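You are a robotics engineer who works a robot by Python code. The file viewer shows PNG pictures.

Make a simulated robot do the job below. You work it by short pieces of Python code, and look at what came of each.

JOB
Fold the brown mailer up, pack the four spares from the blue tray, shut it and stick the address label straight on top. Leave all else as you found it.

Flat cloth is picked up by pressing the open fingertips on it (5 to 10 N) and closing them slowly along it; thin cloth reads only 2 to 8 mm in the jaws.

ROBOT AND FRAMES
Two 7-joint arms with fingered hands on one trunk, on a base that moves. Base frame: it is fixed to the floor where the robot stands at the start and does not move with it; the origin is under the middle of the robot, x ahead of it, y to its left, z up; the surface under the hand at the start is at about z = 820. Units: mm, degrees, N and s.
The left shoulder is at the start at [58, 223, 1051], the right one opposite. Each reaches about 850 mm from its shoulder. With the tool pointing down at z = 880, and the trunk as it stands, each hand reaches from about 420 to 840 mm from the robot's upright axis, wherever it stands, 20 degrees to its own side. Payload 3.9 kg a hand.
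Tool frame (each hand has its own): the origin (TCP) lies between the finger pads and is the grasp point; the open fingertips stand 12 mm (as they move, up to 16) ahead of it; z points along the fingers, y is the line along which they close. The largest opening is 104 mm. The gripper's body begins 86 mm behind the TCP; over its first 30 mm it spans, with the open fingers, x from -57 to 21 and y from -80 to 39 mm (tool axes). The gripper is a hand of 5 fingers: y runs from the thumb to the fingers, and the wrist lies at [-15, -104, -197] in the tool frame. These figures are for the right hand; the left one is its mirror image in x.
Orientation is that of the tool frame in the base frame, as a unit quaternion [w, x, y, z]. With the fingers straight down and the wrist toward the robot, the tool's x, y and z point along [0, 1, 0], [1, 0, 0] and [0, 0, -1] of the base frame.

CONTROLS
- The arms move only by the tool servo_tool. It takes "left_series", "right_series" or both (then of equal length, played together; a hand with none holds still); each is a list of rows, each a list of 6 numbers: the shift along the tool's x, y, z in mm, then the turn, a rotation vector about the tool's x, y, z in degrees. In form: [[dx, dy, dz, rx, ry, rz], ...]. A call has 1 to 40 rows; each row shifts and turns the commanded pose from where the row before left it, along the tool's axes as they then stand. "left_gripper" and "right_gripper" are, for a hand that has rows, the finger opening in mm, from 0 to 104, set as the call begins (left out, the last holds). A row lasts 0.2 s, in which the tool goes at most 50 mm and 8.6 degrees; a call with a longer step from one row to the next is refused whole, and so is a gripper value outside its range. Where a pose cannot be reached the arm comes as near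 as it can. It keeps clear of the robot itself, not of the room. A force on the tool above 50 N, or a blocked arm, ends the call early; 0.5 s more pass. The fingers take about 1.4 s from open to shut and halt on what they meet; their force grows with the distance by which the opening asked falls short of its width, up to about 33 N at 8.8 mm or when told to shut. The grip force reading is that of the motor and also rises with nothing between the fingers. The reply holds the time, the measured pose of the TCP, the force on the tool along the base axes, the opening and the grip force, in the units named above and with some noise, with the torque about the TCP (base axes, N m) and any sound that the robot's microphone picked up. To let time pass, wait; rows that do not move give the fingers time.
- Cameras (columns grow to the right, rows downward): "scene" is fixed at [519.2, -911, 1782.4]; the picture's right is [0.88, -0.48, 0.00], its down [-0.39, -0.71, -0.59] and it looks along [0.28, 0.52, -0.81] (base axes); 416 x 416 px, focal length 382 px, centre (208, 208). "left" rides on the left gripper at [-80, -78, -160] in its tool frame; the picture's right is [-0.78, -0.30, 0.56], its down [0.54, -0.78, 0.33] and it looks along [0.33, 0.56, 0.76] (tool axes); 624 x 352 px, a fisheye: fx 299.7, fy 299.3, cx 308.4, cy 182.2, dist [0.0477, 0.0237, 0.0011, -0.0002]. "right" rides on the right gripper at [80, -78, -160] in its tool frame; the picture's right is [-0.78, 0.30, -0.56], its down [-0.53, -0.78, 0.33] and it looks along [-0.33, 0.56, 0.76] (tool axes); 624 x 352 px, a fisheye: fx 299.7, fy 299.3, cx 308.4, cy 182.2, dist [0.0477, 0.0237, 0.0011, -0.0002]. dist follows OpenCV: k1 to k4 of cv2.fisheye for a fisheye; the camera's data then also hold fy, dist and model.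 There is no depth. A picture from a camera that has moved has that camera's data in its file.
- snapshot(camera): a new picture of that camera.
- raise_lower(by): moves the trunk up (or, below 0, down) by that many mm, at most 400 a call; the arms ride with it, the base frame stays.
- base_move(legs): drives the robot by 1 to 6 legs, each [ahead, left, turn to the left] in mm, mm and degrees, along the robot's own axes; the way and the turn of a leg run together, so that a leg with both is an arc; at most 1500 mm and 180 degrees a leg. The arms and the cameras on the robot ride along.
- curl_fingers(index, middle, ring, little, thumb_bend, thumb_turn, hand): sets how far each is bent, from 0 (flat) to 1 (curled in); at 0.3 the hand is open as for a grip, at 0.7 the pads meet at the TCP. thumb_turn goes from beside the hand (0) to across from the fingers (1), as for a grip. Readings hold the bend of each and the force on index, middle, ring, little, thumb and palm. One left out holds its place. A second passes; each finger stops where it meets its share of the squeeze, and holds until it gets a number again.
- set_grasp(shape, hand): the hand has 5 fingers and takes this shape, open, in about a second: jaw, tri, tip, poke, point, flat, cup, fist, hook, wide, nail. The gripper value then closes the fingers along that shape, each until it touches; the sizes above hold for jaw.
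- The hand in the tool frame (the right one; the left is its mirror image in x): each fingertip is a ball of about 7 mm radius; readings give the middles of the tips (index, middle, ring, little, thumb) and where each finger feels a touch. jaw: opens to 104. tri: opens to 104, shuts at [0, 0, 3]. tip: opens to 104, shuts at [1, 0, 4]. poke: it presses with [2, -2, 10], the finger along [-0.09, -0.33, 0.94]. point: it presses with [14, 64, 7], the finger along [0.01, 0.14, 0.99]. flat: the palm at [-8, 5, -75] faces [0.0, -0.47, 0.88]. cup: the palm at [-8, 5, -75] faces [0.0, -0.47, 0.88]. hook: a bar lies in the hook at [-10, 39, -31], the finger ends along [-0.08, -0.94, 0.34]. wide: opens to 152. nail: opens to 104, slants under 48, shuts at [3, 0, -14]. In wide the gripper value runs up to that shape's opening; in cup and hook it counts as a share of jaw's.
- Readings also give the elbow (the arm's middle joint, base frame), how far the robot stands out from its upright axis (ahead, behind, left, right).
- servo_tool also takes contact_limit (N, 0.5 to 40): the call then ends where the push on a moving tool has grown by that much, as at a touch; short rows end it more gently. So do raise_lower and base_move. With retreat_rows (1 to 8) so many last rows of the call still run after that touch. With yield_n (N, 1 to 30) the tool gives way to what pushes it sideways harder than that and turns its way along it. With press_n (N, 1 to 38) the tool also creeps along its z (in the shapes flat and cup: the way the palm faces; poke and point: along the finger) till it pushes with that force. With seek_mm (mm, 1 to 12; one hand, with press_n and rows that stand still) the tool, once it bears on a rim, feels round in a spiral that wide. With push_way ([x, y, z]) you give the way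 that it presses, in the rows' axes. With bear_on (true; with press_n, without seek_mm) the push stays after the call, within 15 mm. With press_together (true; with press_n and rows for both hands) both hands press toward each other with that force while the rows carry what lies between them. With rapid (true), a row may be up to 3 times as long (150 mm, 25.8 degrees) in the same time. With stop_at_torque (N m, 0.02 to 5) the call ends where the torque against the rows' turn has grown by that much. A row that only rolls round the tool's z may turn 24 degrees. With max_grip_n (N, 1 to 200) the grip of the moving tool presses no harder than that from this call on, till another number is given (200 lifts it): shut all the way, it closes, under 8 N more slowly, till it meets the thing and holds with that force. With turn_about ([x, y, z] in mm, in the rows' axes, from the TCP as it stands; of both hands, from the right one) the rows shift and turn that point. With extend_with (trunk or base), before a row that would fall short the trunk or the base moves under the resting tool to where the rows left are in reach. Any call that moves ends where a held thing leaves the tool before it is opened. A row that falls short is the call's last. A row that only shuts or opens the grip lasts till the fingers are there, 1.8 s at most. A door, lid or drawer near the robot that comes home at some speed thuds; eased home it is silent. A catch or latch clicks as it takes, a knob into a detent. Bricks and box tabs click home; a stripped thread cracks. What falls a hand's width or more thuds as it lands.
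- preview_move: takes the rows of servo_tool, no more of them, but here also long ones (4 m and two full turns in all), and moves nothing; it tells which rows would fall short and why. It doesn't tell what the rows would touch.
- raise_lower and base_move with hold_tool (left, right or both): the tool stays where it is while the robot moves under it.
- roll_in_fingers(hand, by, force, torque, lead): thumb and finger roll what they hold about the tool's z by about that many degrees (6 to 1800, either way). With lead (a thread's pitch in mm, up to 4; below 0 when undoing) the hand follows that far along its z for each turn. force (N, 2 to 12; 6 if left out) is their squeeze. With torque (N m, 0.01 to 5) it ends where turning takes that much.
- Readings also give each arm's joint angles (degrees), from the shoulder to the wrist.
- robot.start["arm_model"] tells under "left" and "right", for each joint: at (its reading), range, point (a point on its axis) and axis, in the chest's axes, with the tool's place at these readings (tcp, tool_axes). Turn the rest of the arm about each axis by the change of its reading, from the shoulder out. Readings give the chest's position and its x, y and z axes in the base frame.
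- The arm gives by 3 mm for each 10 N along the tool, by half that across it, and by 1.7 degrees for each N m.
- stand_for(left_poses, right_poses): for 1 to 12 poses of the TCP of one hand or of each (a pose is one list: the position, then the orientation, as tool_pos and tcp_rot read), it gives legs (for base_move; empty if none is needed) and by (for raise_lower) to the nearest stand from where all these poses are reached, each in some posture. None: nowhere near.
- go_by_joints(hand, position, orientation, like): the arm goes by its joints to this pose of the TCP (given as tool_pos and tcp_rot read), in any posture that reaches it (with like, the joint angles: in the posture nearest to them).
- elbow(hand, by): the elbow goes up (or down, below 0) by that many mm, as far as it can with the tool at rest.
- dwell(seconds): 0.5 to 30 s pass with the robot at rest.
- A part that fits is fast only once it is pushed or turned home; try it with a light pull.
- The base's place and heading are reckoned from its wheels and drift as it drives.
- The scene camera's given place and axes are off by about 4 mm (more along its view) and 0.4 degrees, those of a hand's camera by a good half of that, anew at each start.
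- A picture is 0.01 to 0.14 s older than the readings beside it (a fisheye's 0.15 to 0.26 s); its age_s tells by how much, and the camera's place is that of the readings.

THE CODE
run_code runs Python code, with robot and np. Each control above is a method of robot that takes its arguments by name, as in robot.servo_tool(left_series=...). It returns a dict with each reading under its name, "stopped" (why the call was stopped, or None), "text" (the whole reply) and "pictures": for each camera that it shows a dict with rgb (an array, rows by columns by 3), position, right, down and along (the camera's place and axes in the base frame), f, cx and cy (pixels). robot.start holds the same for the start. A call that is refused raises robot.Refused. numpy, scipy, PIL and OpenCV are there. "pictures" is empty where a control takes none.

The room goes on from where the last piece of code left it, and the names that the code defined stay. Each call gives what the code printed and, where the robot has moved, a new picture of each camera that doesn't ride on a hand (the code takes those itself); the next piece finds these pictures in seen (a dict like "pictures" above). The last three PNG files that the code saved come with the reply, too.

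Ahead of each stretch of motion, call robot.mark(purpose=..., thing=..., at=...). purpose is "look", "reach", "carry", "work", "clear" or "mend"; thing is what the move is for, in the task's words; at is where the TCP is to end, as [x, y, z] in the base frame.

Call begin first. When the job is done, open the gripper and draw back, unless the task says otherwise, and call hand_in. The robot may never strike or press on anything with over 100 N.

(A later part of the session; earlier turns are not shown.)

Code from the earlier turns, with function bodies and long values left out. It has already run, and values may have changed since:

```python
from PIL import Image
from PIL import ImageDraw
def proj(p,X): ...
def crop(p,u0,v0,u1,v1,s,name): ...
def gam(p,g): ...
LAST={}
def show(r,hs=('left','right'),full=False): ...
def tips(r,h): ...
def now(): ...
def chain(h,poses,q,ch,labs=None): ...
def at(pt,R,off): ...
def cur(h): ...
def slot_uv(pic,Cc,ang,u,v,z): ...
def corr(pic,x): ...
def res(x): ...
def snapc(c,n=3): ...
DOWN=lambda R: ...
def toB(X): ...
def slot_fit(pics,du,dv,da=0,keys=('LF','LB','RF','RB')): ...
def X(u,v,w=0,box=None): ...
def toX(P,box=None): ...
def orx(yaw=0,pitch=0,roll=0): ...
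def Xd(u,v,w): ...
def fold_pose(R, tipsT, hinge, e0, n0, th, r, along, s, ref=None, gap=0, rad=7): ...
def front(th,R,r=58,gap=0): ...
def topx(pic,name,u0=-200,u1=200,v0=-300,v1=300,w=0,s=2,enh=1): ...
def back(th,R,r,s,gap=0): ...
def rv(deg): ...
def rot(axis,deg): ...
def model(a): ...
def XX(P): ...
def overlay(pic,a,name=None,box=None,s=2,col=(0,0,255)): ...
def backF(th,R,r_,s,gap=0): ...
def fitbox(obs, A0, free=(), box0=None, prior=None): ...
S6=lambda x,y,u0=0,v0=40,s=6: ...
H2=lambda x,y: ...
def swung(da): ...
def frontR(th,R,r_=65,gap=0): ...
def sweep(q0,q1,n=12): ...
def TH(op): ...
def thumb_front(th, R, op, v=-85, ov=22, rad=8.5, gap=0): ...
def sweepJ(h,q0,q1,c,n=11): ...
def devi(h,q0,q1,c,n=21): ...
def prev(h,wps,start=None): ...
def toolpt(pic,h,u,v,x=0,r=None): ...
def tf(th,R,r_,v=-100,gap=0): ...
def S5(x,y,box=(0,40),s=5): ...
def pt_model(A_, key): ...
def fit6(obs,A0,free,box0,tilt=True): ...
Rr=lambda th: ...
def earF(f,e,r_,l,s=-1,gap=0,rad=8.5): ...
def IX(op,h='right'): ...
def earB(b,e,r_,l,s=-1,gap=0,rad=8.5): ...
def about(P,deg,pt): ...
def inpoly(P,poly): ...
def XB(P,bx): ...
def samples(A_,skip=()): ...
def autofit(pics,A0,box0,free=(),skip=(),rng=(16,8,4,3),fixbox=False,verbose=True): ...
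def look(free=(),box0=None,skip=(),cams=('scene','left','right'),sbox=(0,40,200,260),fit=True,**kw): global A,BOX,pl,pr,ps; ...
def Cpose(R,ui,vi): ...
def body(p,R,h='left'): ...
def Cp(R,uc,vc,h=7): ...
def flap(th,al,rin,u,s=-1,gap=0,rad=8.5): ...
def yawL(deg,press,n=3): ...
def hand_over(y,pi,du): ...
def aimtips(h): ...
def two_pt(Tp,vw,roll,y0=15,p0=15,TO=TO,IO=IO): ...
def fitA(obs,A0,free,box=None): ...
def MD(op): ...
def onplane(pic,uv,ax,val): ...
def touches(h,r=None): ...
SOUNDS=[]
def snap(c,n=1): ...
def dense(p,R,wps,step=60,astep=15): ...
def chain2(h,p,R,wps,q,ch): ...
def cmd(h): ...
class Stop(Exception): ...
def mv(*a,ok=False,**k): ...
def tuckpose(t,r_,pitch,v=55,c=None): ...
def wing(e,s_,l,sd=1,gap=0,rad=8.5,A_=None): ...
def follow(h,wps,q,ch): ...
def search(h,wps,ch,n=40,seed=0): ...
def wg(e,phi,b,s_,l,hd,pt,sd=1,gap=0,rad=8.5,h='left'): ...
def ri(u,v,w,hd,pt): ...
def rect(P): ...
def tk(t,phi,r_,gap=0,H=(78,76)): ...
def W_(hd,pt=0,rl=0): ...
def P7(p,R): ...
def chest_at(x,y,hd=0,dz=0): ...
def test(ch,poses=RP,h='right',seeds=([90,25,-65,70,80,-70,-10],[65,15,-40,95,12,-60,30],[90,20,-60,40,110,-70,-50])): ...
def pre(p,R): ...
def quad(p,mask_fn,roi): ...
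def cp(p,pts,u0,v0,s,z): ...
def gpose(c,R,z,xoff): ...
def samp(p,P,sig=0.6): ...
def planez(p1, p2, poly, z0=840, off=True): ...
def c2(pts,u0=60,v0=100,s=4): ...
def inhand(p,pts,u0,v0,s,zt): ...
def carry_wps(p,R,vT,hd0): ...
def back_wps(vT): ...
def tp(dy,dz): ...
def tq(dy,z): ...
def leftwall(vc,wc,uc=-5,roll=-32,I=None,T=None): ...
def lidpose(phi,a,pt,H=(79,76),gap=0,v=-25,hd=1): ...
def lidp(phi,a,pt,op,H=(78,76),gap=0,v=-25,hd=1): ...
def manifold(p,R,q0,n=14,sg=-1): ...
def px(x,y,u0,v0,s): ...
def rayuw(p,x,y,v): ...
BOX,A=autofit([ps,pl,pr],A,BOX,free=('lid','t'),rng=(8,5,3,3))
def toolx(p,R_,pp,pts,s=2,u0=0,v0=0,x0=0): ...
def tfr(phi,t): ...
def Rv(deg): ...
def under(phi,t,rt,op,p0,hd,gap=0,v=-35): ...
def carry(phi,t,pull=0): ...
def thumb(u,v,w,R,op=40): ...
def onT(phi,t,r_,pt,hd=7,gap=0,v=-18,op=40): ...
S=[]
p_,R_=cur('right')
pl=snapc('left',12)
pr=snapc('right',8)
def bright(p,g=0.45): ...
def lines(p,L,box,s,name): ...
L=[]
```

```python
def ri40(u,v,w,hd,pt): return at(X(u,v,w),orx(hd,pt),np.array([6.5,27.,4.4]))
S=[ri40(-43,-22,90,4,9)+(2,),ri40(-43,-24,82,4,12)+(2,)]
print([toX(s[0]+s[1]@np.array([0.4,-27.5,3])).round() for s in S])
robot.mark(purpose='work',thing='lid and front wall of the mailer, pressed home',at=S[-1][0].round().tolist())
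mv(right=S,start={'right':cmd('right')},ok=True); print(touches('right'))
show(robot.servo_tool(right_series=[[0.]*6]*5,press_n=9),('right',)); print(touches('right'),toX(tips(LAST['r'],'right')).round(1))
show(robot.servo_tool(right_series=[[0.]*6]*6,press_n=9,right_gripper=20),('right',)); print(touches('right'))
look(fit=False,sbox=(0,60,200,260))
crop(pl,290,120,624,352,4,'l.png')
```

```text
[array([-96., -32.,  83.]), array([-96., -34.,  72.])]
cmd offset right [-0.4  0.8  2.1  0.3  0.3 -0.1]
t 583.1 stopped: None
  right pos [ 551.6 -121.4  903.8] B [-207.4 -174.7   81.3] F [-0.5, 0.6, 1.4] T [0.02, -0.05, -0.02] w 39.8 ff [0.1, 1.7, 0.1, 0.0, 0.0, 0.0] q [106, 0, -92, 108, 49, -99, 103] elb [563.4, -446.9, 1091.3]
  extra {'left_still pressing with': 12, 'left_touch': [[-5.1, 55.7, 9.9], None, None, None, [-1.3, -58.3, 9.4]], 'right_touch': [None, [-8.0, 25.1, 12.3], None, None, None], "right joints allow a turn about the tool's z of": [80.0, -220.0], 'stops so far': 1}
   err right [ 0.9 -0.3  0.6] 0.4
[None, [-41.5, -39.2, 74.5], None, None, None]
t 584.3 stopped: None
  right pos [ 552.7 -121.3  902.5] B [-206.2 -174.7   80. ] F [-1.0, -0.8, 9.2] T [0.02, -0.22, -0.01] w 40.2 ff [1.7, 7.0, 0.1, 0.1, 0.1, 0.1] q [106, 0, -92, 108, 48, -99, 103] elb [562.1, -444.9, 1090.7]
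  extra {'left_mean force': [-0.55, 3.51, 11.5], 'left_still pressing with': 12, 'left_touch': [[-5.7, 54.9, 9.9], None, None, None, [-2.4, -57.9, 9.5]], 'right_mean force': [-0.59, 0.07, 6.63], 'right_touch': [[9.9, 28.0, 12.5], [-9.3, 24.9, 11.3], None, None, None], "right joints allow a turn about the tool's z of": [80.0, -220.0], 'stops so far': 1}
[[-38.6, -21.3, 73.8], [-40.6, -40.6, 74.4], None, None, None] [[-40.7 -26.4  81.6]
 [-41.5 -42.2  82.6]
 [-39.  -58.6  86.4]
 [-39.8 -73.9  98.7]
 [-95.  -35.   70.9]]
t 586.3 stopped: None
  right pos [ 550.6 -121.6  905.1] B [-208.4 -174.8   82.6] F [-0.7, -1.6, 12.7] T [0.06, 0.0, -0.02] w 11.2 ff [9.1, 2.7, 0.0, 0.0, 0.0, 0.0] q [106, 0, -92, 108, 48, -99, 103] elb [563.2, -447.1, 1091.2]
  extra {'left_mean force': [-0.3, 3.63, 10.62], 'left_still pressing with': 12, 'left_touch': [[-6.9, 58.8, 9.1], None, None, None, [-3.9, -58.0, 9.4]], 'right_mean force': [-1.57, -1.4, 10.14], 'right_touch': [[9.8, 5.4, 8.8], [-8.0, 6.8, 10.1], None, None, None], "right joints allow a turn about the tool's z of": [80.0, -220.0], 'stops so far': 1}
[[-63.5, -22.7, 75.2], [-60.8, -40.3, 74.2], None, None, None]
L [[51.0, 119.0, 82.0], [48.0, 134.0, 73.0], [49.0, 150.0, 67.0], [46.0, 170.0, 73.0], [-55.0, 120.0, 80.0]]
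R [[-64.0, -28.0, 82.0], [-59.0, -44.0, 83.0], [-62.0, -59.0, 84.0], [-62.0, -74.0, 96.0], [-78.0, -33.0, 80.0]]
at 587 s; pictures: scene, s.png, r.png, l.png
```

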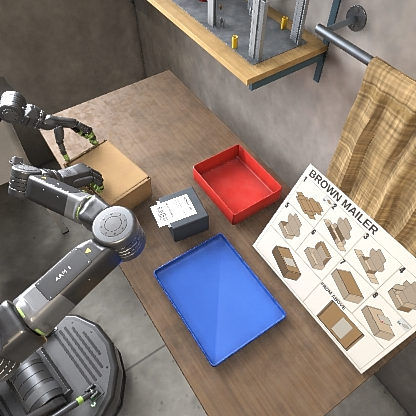

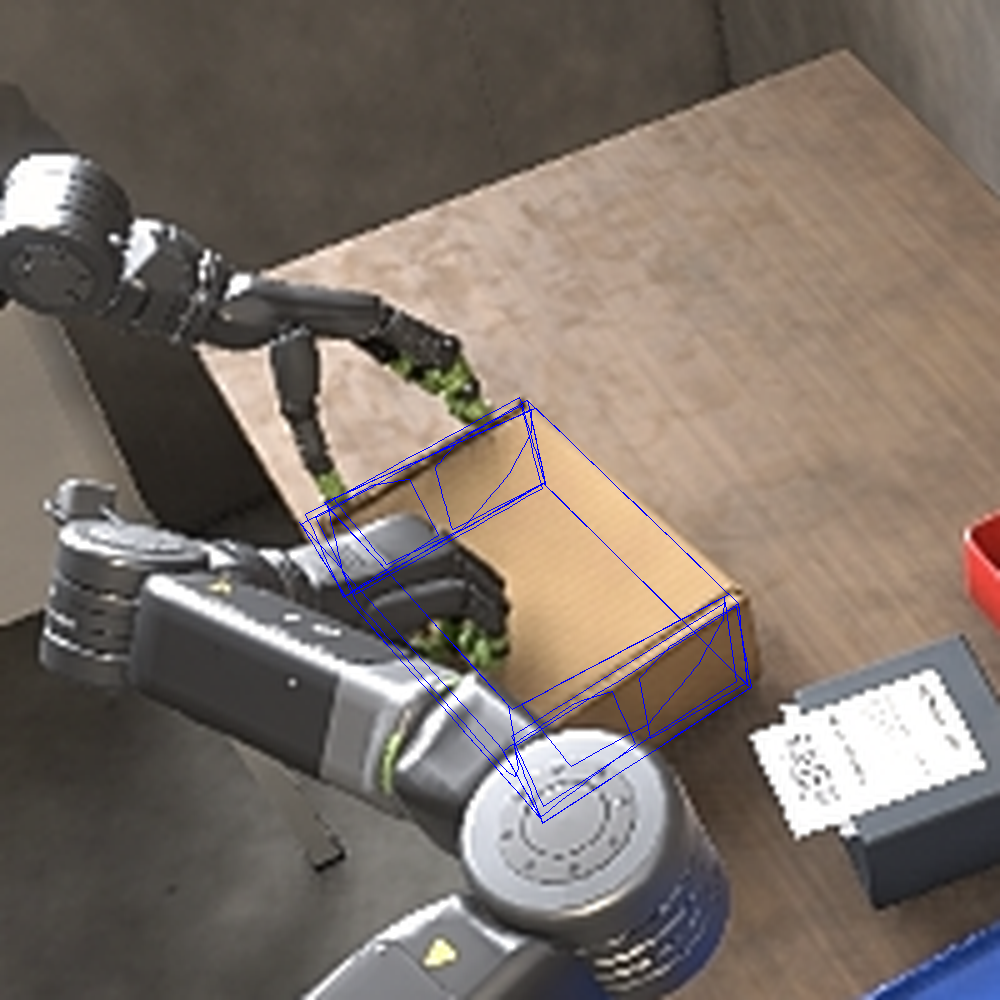

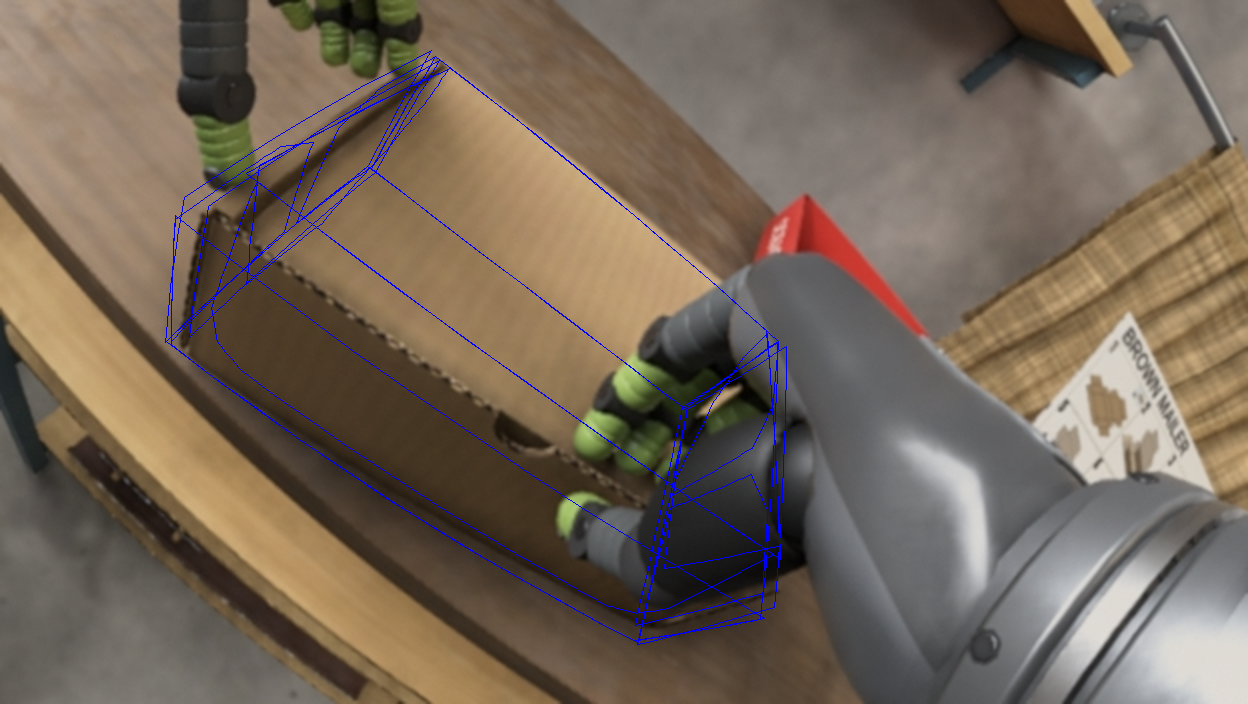

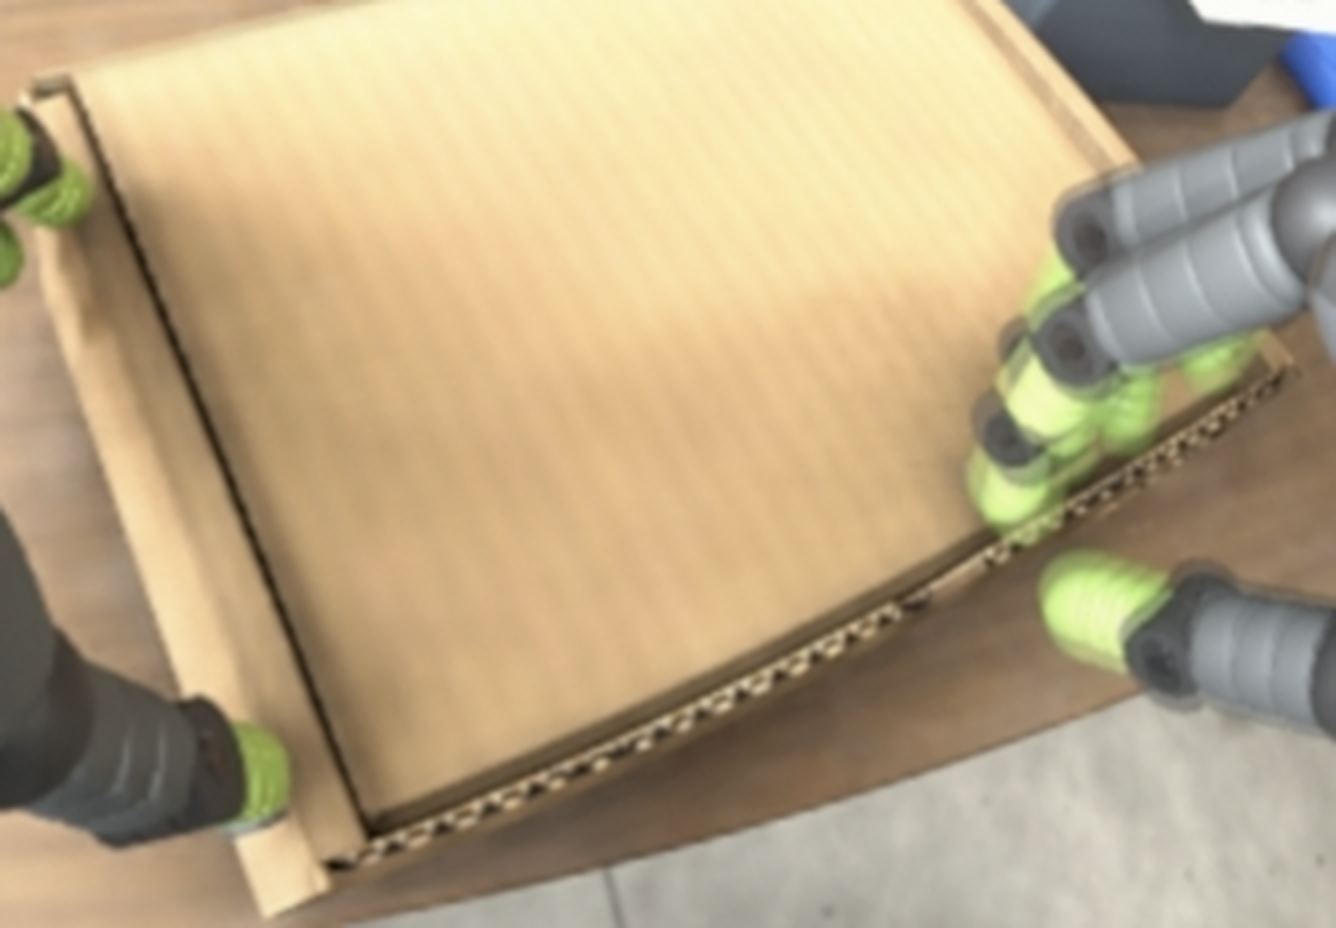

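```python
r=show(robot.dwell(seconds=0.5)); print(touches('right'),touches('left'),r['right_fingertips'],SOUNDS[-3:])
A.update(t=90,lid=92,f=93,b=88)
look(free=('lid','f','b'),rng=(8,4,3),sbox=(0,60,200,260))
crop(pl,290,120,624,352,4,'l.png')
```

```text
t 587.2 stopped: None
  left pos [580.4  47.1 904.4] B [-163.8   -9.4   81.9] F [-0.5, 4.1, 12.0] T [-0.11, -0.07, 0.0] w 88.9 ff [6.3, 0.0, 0.0, 0.0, 5.7, 0.0] q [82, 74, -68, 110, 89, -50, 46] elb [161.7, 213.7, 1027.5]
  right pos [ 551.3 -121.8  904.4] B [-207.7 -175.1   81.9] F [-2.5, -1.4, 8.9] T [0.07, -0.19, 0.0] w 22.2 ff [4.8, 5.0, 0.0, 0.0, 0.0, 0.0] q [106, 0, -92, 109, 48, -100, 103] elb [565.3, -444.9, 1092.7]
  extra {'left_mean force': [-0.37, 4.01, 11.42], 'left_still pressing with': 12, 'left_touch': [[-6.8, 58.0, 8.8], None, None, None, [-4.2, -57.3, 10.3]], 'right_mean force': [-3.37, -1.87, 8.93], 'right_touch': [[10.2, 24.2, 13.3], [-7.7, 16.7, 10.5], None, None, None], 'stops so far': 1}
[[-43.6, -21.3, 74.2], [-50.4, -39.7, 75.4], None, None, None] [[55.2, 116.5, 77.8], None, None, None, [-60.1, 113.6, 75.8]] [[6.2, 21.8, 5.0], [-10.2, 19.7, 4.2], [-27.5, 17.6, 0.7], [-43.2, 19.3, -12.6], [-0.2, -18.7, 2.3]] []
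box [-136.8 -134.    10. ] {'lid': 100.2, 'f': 92.3, 'b': 85.3} n [31, 65, 42] med res 0.6
L [[49.0, 119.0, 82.0], [46.0, 135.0, 73.0], [48.0, 150.0, 67.0], [46.0, 171.0, 73.0], [-57.0, 125.0, 80.0]]
R [[-55.0, -21.0, 82.0], [-57.0, -38.0, 82.0], [-59.0, -55.0, 85.0], [-60.0, -71.0, 99.0], [-95.0, -29.0, 76.0]]
at 587 s; pictures: scene, s.png, r.png, l.png
```

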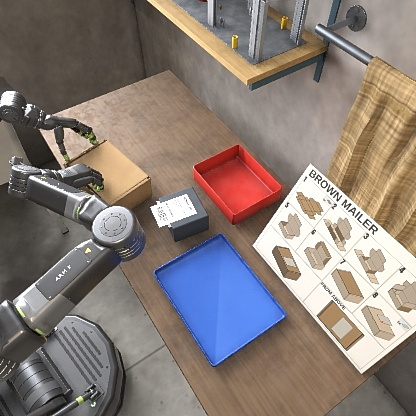

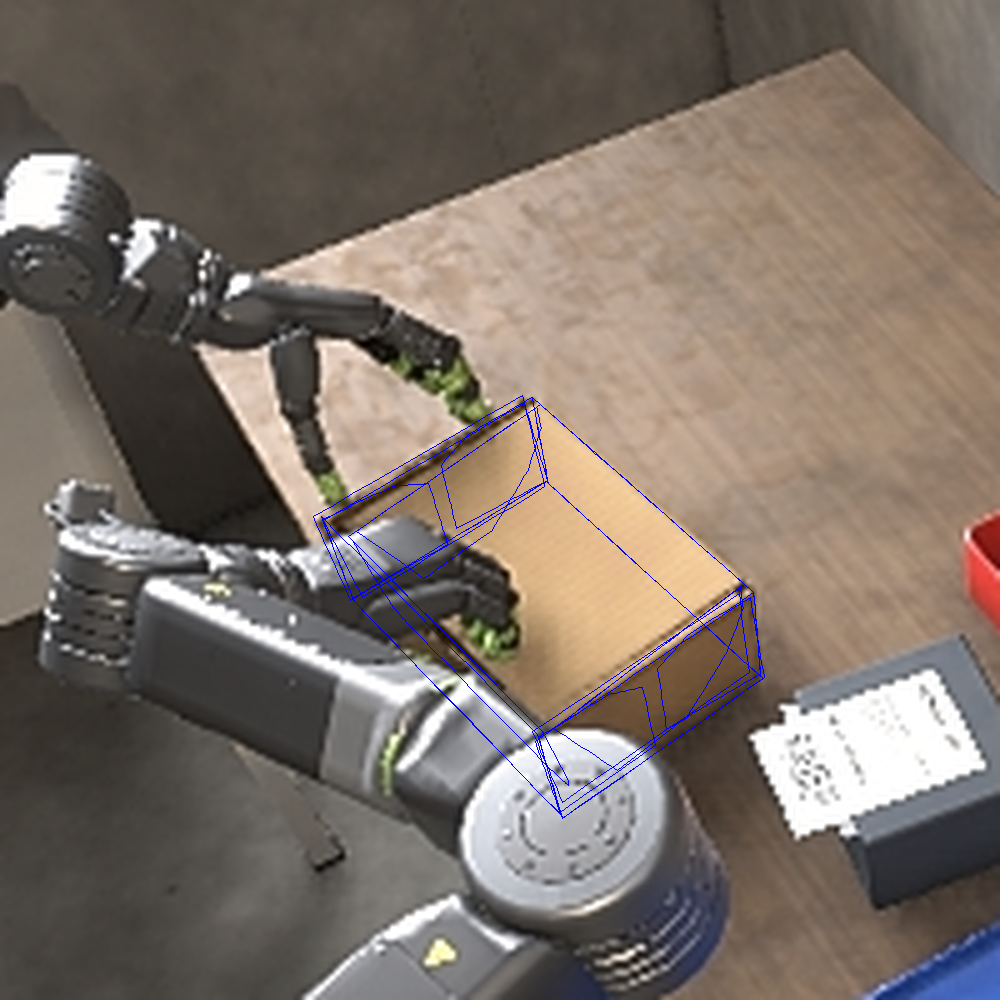

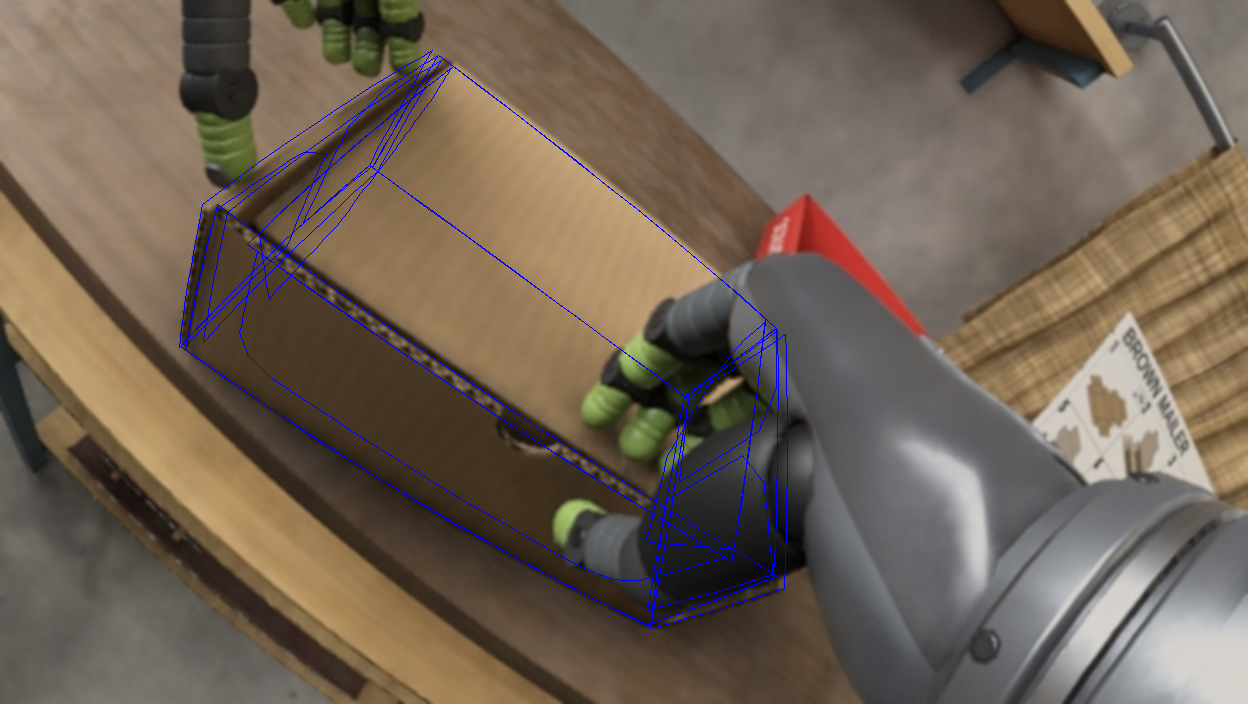

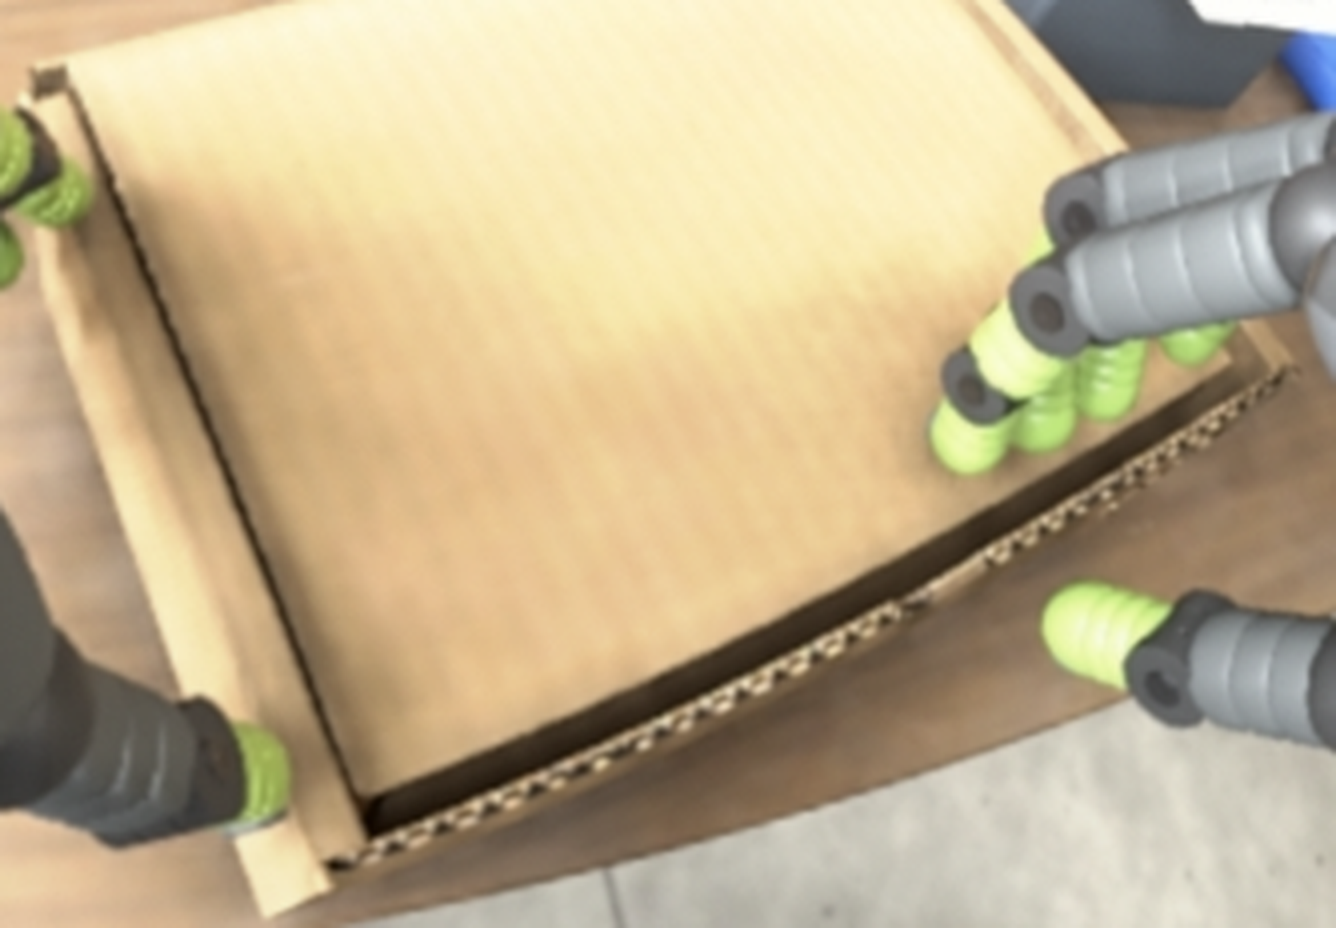

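```python
p_,R_=cur('right')
robot.mark(purpose='clear',thing='lid of the mailer',at=(p_+[0,0,12]).round().tolist())
mv(right=[(p_+Xd(-3,0,1),R_,2),(p_+Xd(-4,0,12),R_,3)],start={'right':cmd('right')},ok=True)
print(touches('right'))
A.update(lid=92)
look(fit=False,sbox=(0,60,200,260))
crop(pl,290,120,624,352,4,'l.png')
```

```text
cmd offset right [ 1.1  0.7 -5.1  0.6  0.  -0.4]
t 587.9 stopped: stopped in row 1 (right hand): the held thing left the tool; the commanded pose is now the measured one
  right pos [ 551.5 -121.2  903.9] B [-207.4 -174.5   81.4] F [-1.1, -1.0, 3.0] T [-0.03, -0.08, -0.01] w 19.3 ff [0.0, 3.4, 0.1, 0.0, 0.0, 0.0] q [106, 0, -92, 109, 48, -100, 103] elb [565.3, -444.9, 1092.7]
  extra {'left_still pressing with': 12, 'left_touch': [[-7.3, 57.7, 9.5], None, None, None, [-4.2, -57.8, 9.6]], 'right_touch': [None, [-8.3, 16.0, 13.7], None, None, None], "right joints allow a turn about the tool's z of": [80.0, -220.0], 'stops so far': 1, 'stopped in row 1 (right hand)': 'the held thing left the tool; the commanded pose is now the measured one'}
   err right [  4.1   1.6 -12.5] 0.2
[None, [-57.7, -35.4, 71.6], None, None, None]
L [[49.0, 119.0, 82.0], [47.0, 135.0, 73.0], [49.0, 151.0, 67.0], [46.0, 171.0, 73.0], [-58.0, 125.0, 80.0]]
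R [[-58.0, -21.0, 81.0], [-58.0, -38.0, 80.0], [-58.0, -55.0, 85.0], [-59.0, -70.0, 98.0], [-94.0, -28.0, 75.0]]
at 588 s; pictures: scene, s.png, r.png, l.png
```

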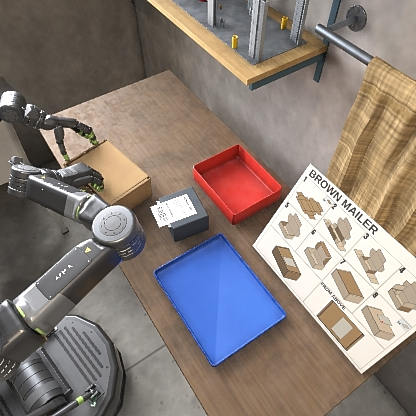

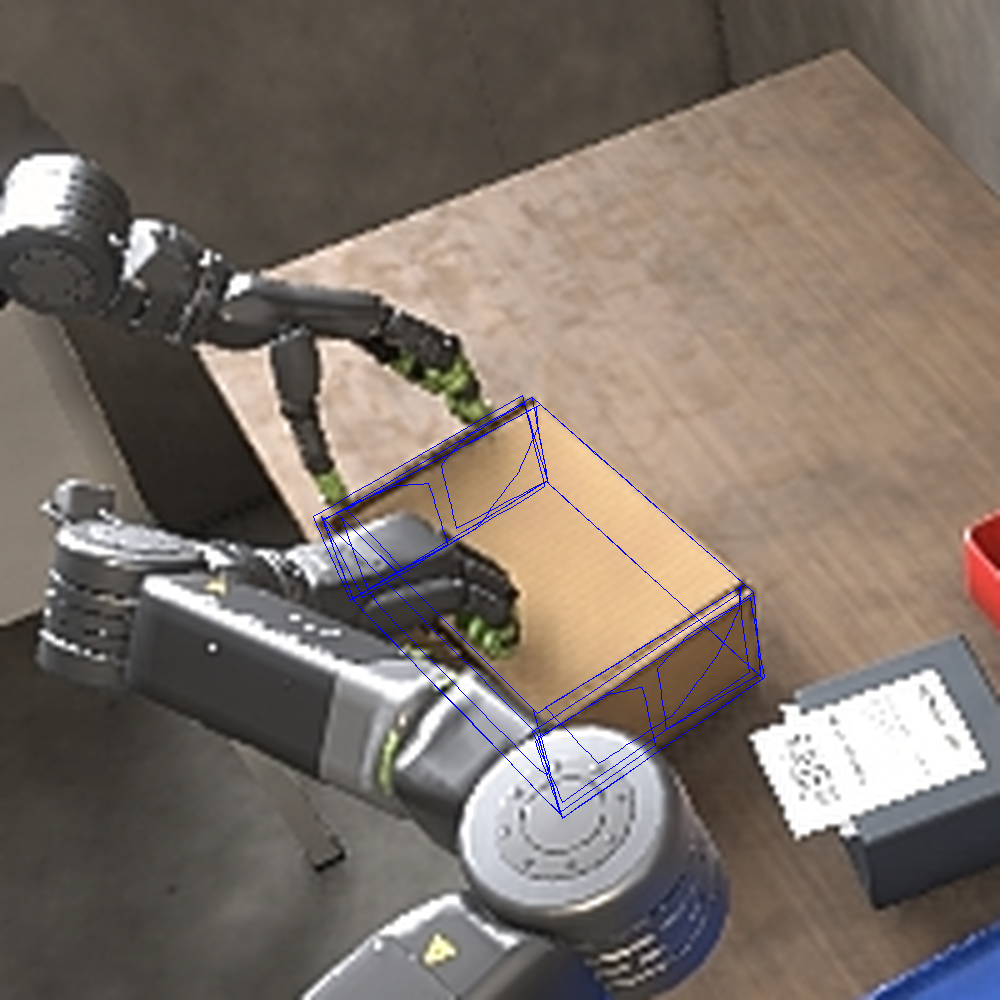

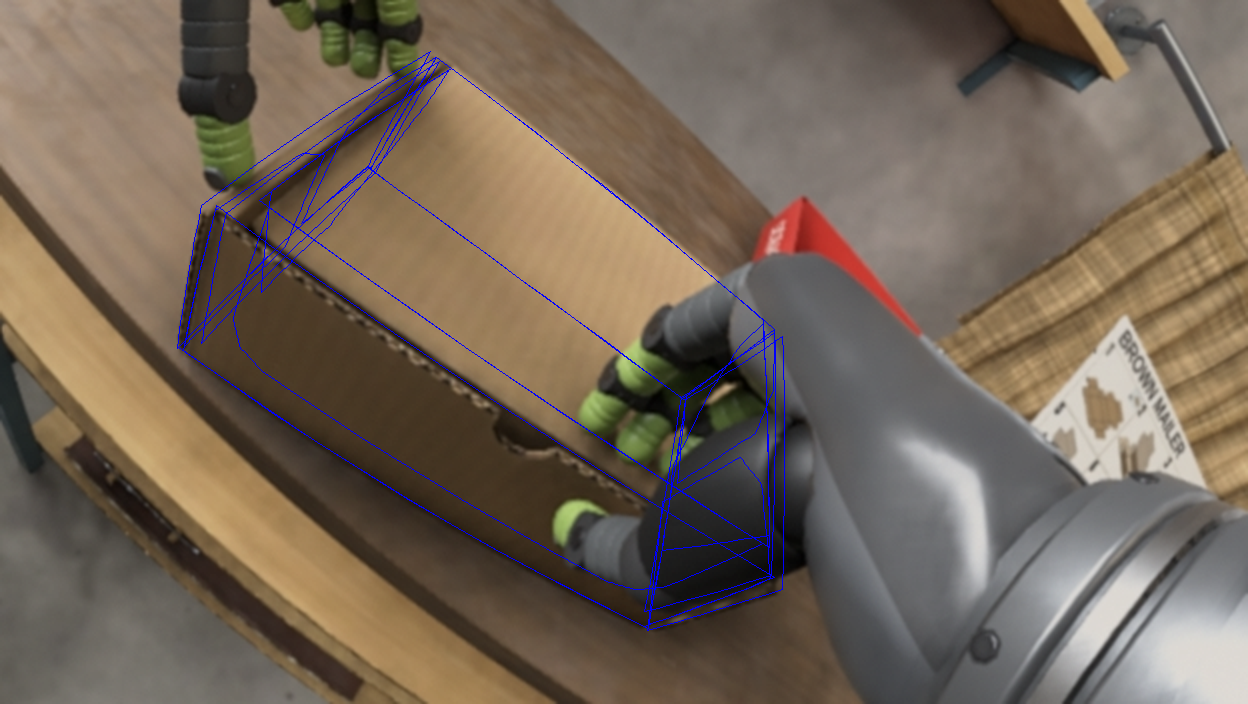

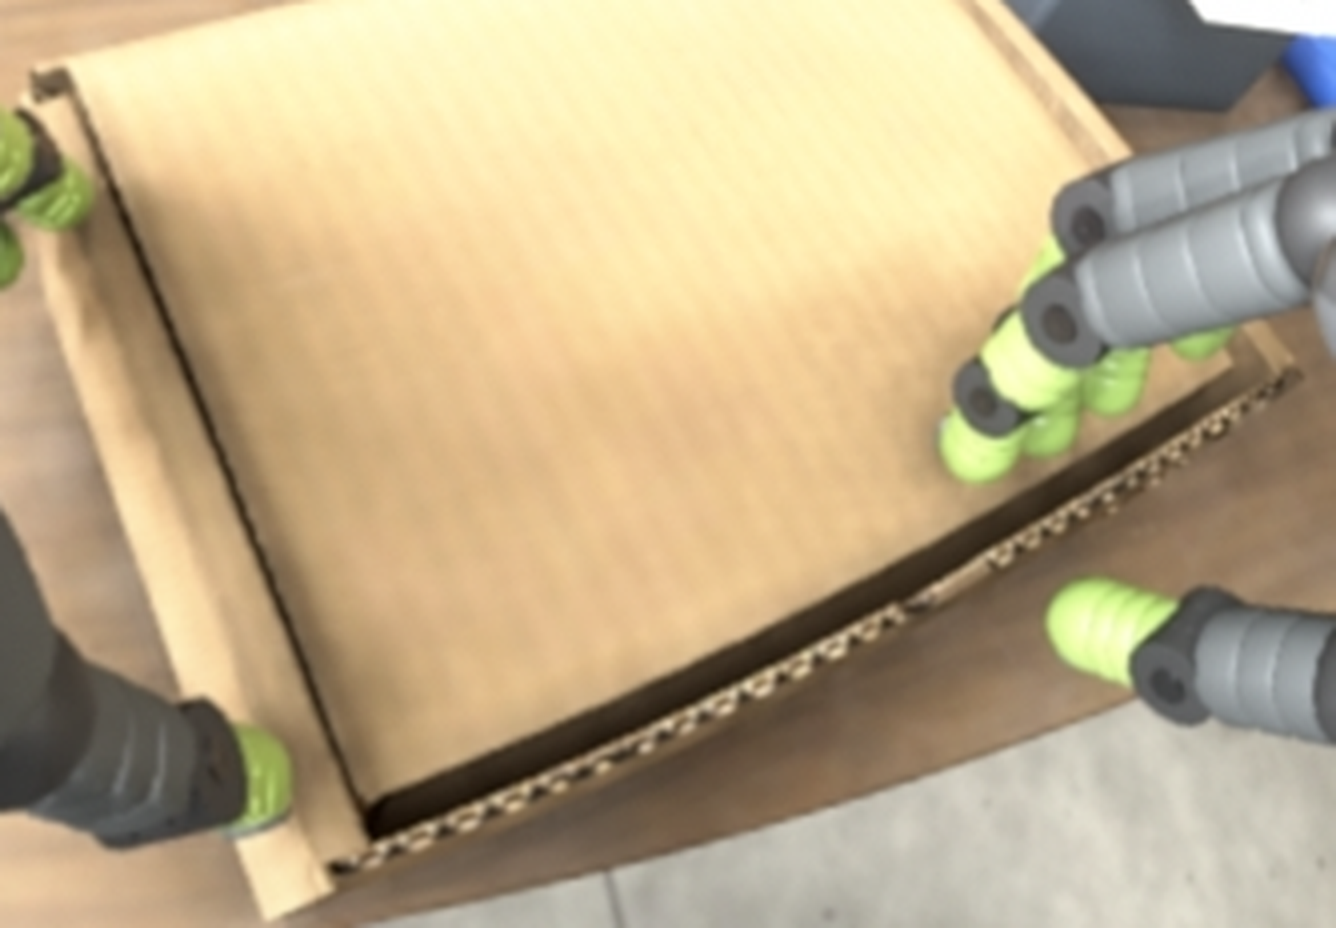

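```python
p_,R_=cur('right')
mv(right=[(p_+Xd(-1,0,13),R_,3)],ok=True)
print(touches('right'))
look(fit=False,sbox=(0,60,200,260))
crop(pl,290,120,624,352,4,'l.png')
```

```text
t 588.9 stopped: None
  right pos [ 549.2 -121.5  916.5] B [-209.8 -174.6   94. ] F [0.5, -0.5, 0.1] T [0.0, 0.01, 0.0] w 20.4 ff [0.0, 0.0, 0.1, 0.1, 0.0, 0.0] q [107, 0, -90, 109, 49, -101, 102] elb [559.9, -444.7, 1098.1]
  extra {'left_still pressing with': 12, 'left_touch': [[-7.3, 57.6, 9.4], None, None, None, [-4.1, -58.9, 10.5]], "right joints allow a turn about the tool's z of": [80.0, -220.0], 'stops so far': 1}
   err right [-1.3 -0.  -0.4] 0.2
[]
L [[48.0, 120.0, 83.0], [46.0, 135.0, 74.0], [48.0, 151.0, 69.0], [45.0, 171.0, 74.0], [-59.0, 125.0, 82.0]]
R [[-61.0, -21.0, 94.0], [-60.0, -38.0, 95.0], [-61.0, -54.0, 97.0], [-62.0, -70.0, 111.0], [-97.0, -28.0, 88.0]]
at 589 s; pictures: scene, s.png, r.png, l.png
```

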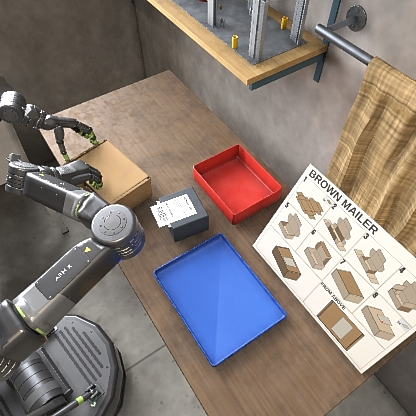

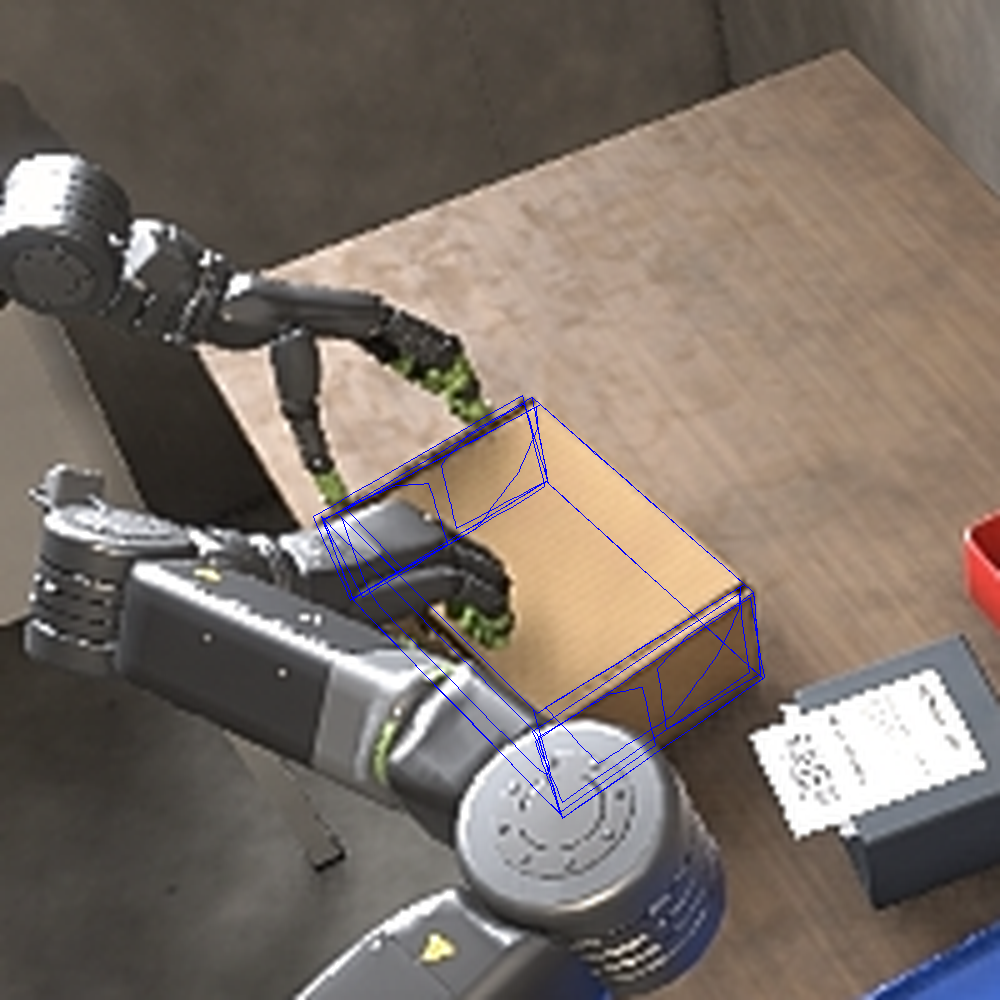

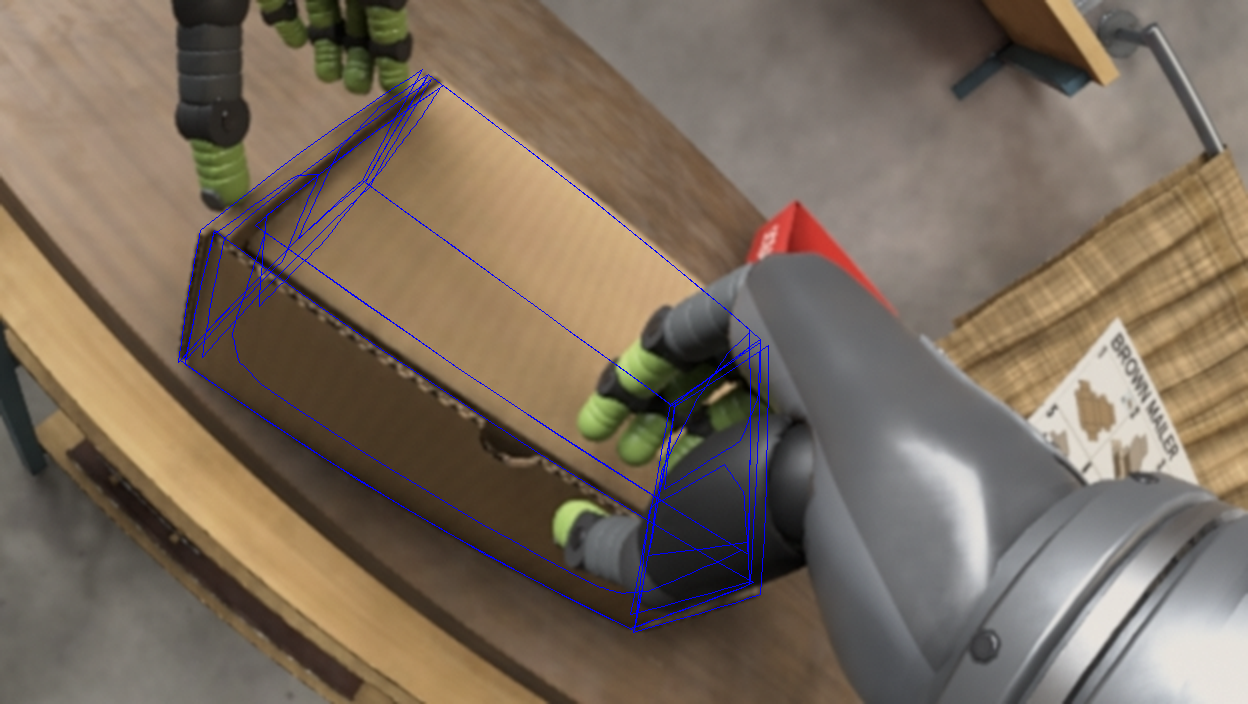

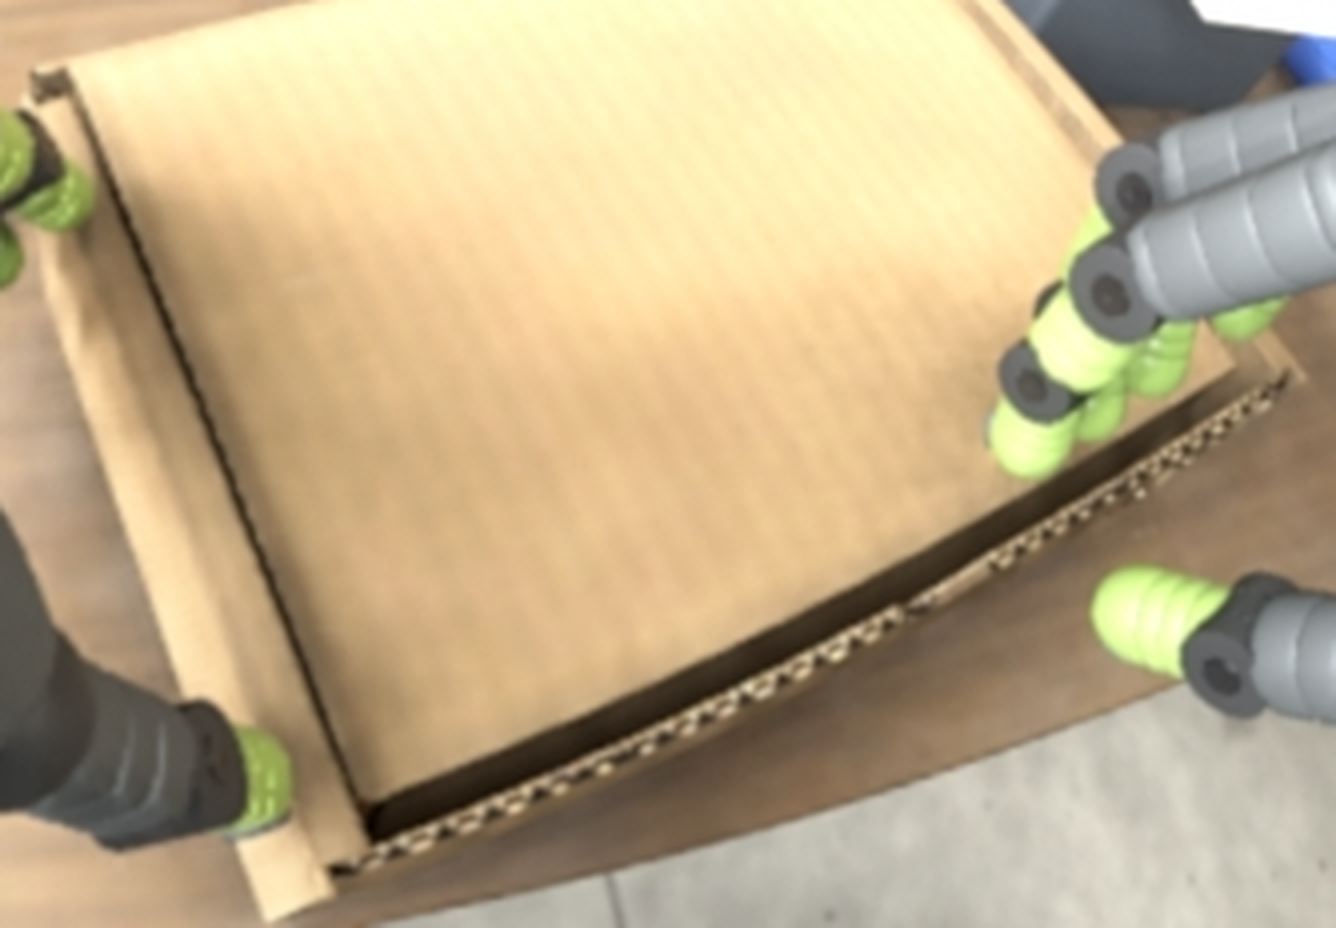

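```python
p_,R_=cur('left'); tgt=p_+Xd(0,14,30)
robot.mark(purpose='clear',thing='side wall of the mailer',at=tgt.round().tolist())
r=mv(left=[(p_+Xd(0,1,2),R_,2),(tgt,R_,3)],start={'left':cmd('left')},ok=True)
if r['stopped']: mv(left=[(tgt,R_,3)],ok=True)
print(touches('left'),touches('right'))
look(fit=False,sbox=(0,60,200,260))
Image.fromarray(pl['rgb']).resize((1248,704),Image.LANCZOS).save('l.png')
```

```text
cmd offset left [-0.5 -2.9 -8.9 -0.2  0.7 -0.2]
t 590.7 stopped: None
  left pos [576.   61.  935.2] B [-166.9    4.8  112.7] F [-0.2, -0.6, 0.3] T [-0.02, 0.03, -0.01] w 89.6 ff [0.1, 0.0, 0.1, 0.0, 0.1, 0.0] q [85, 75, -65, 108, 93, -55, 43] elb [156.5, 213.8, 1034.9]
  extra {"left joints allow a turn about the tool's z of": [130.0, -170.0], 'stops so far': 1}
   err left [-0.2  0.4 -0.4] 0.4
[] []
L [[47.0, 135.0, 113.0], [46.0, 149.0, 102.0], [48.0, 165.0, 98.0], [45.0, 186.0, 104.0], [-58.0, 140.0, 111.0]]
R [[-61.0, -22.0, 94.0], [-60.0, -39.0, 95.0], [-61.0, -55.0, 97.0], [-61.0, -71.0, 111.0], [-96.0, -29.0, 88.0]]
at 591 s; pictures: scene, s.png, r.png, l.png
```

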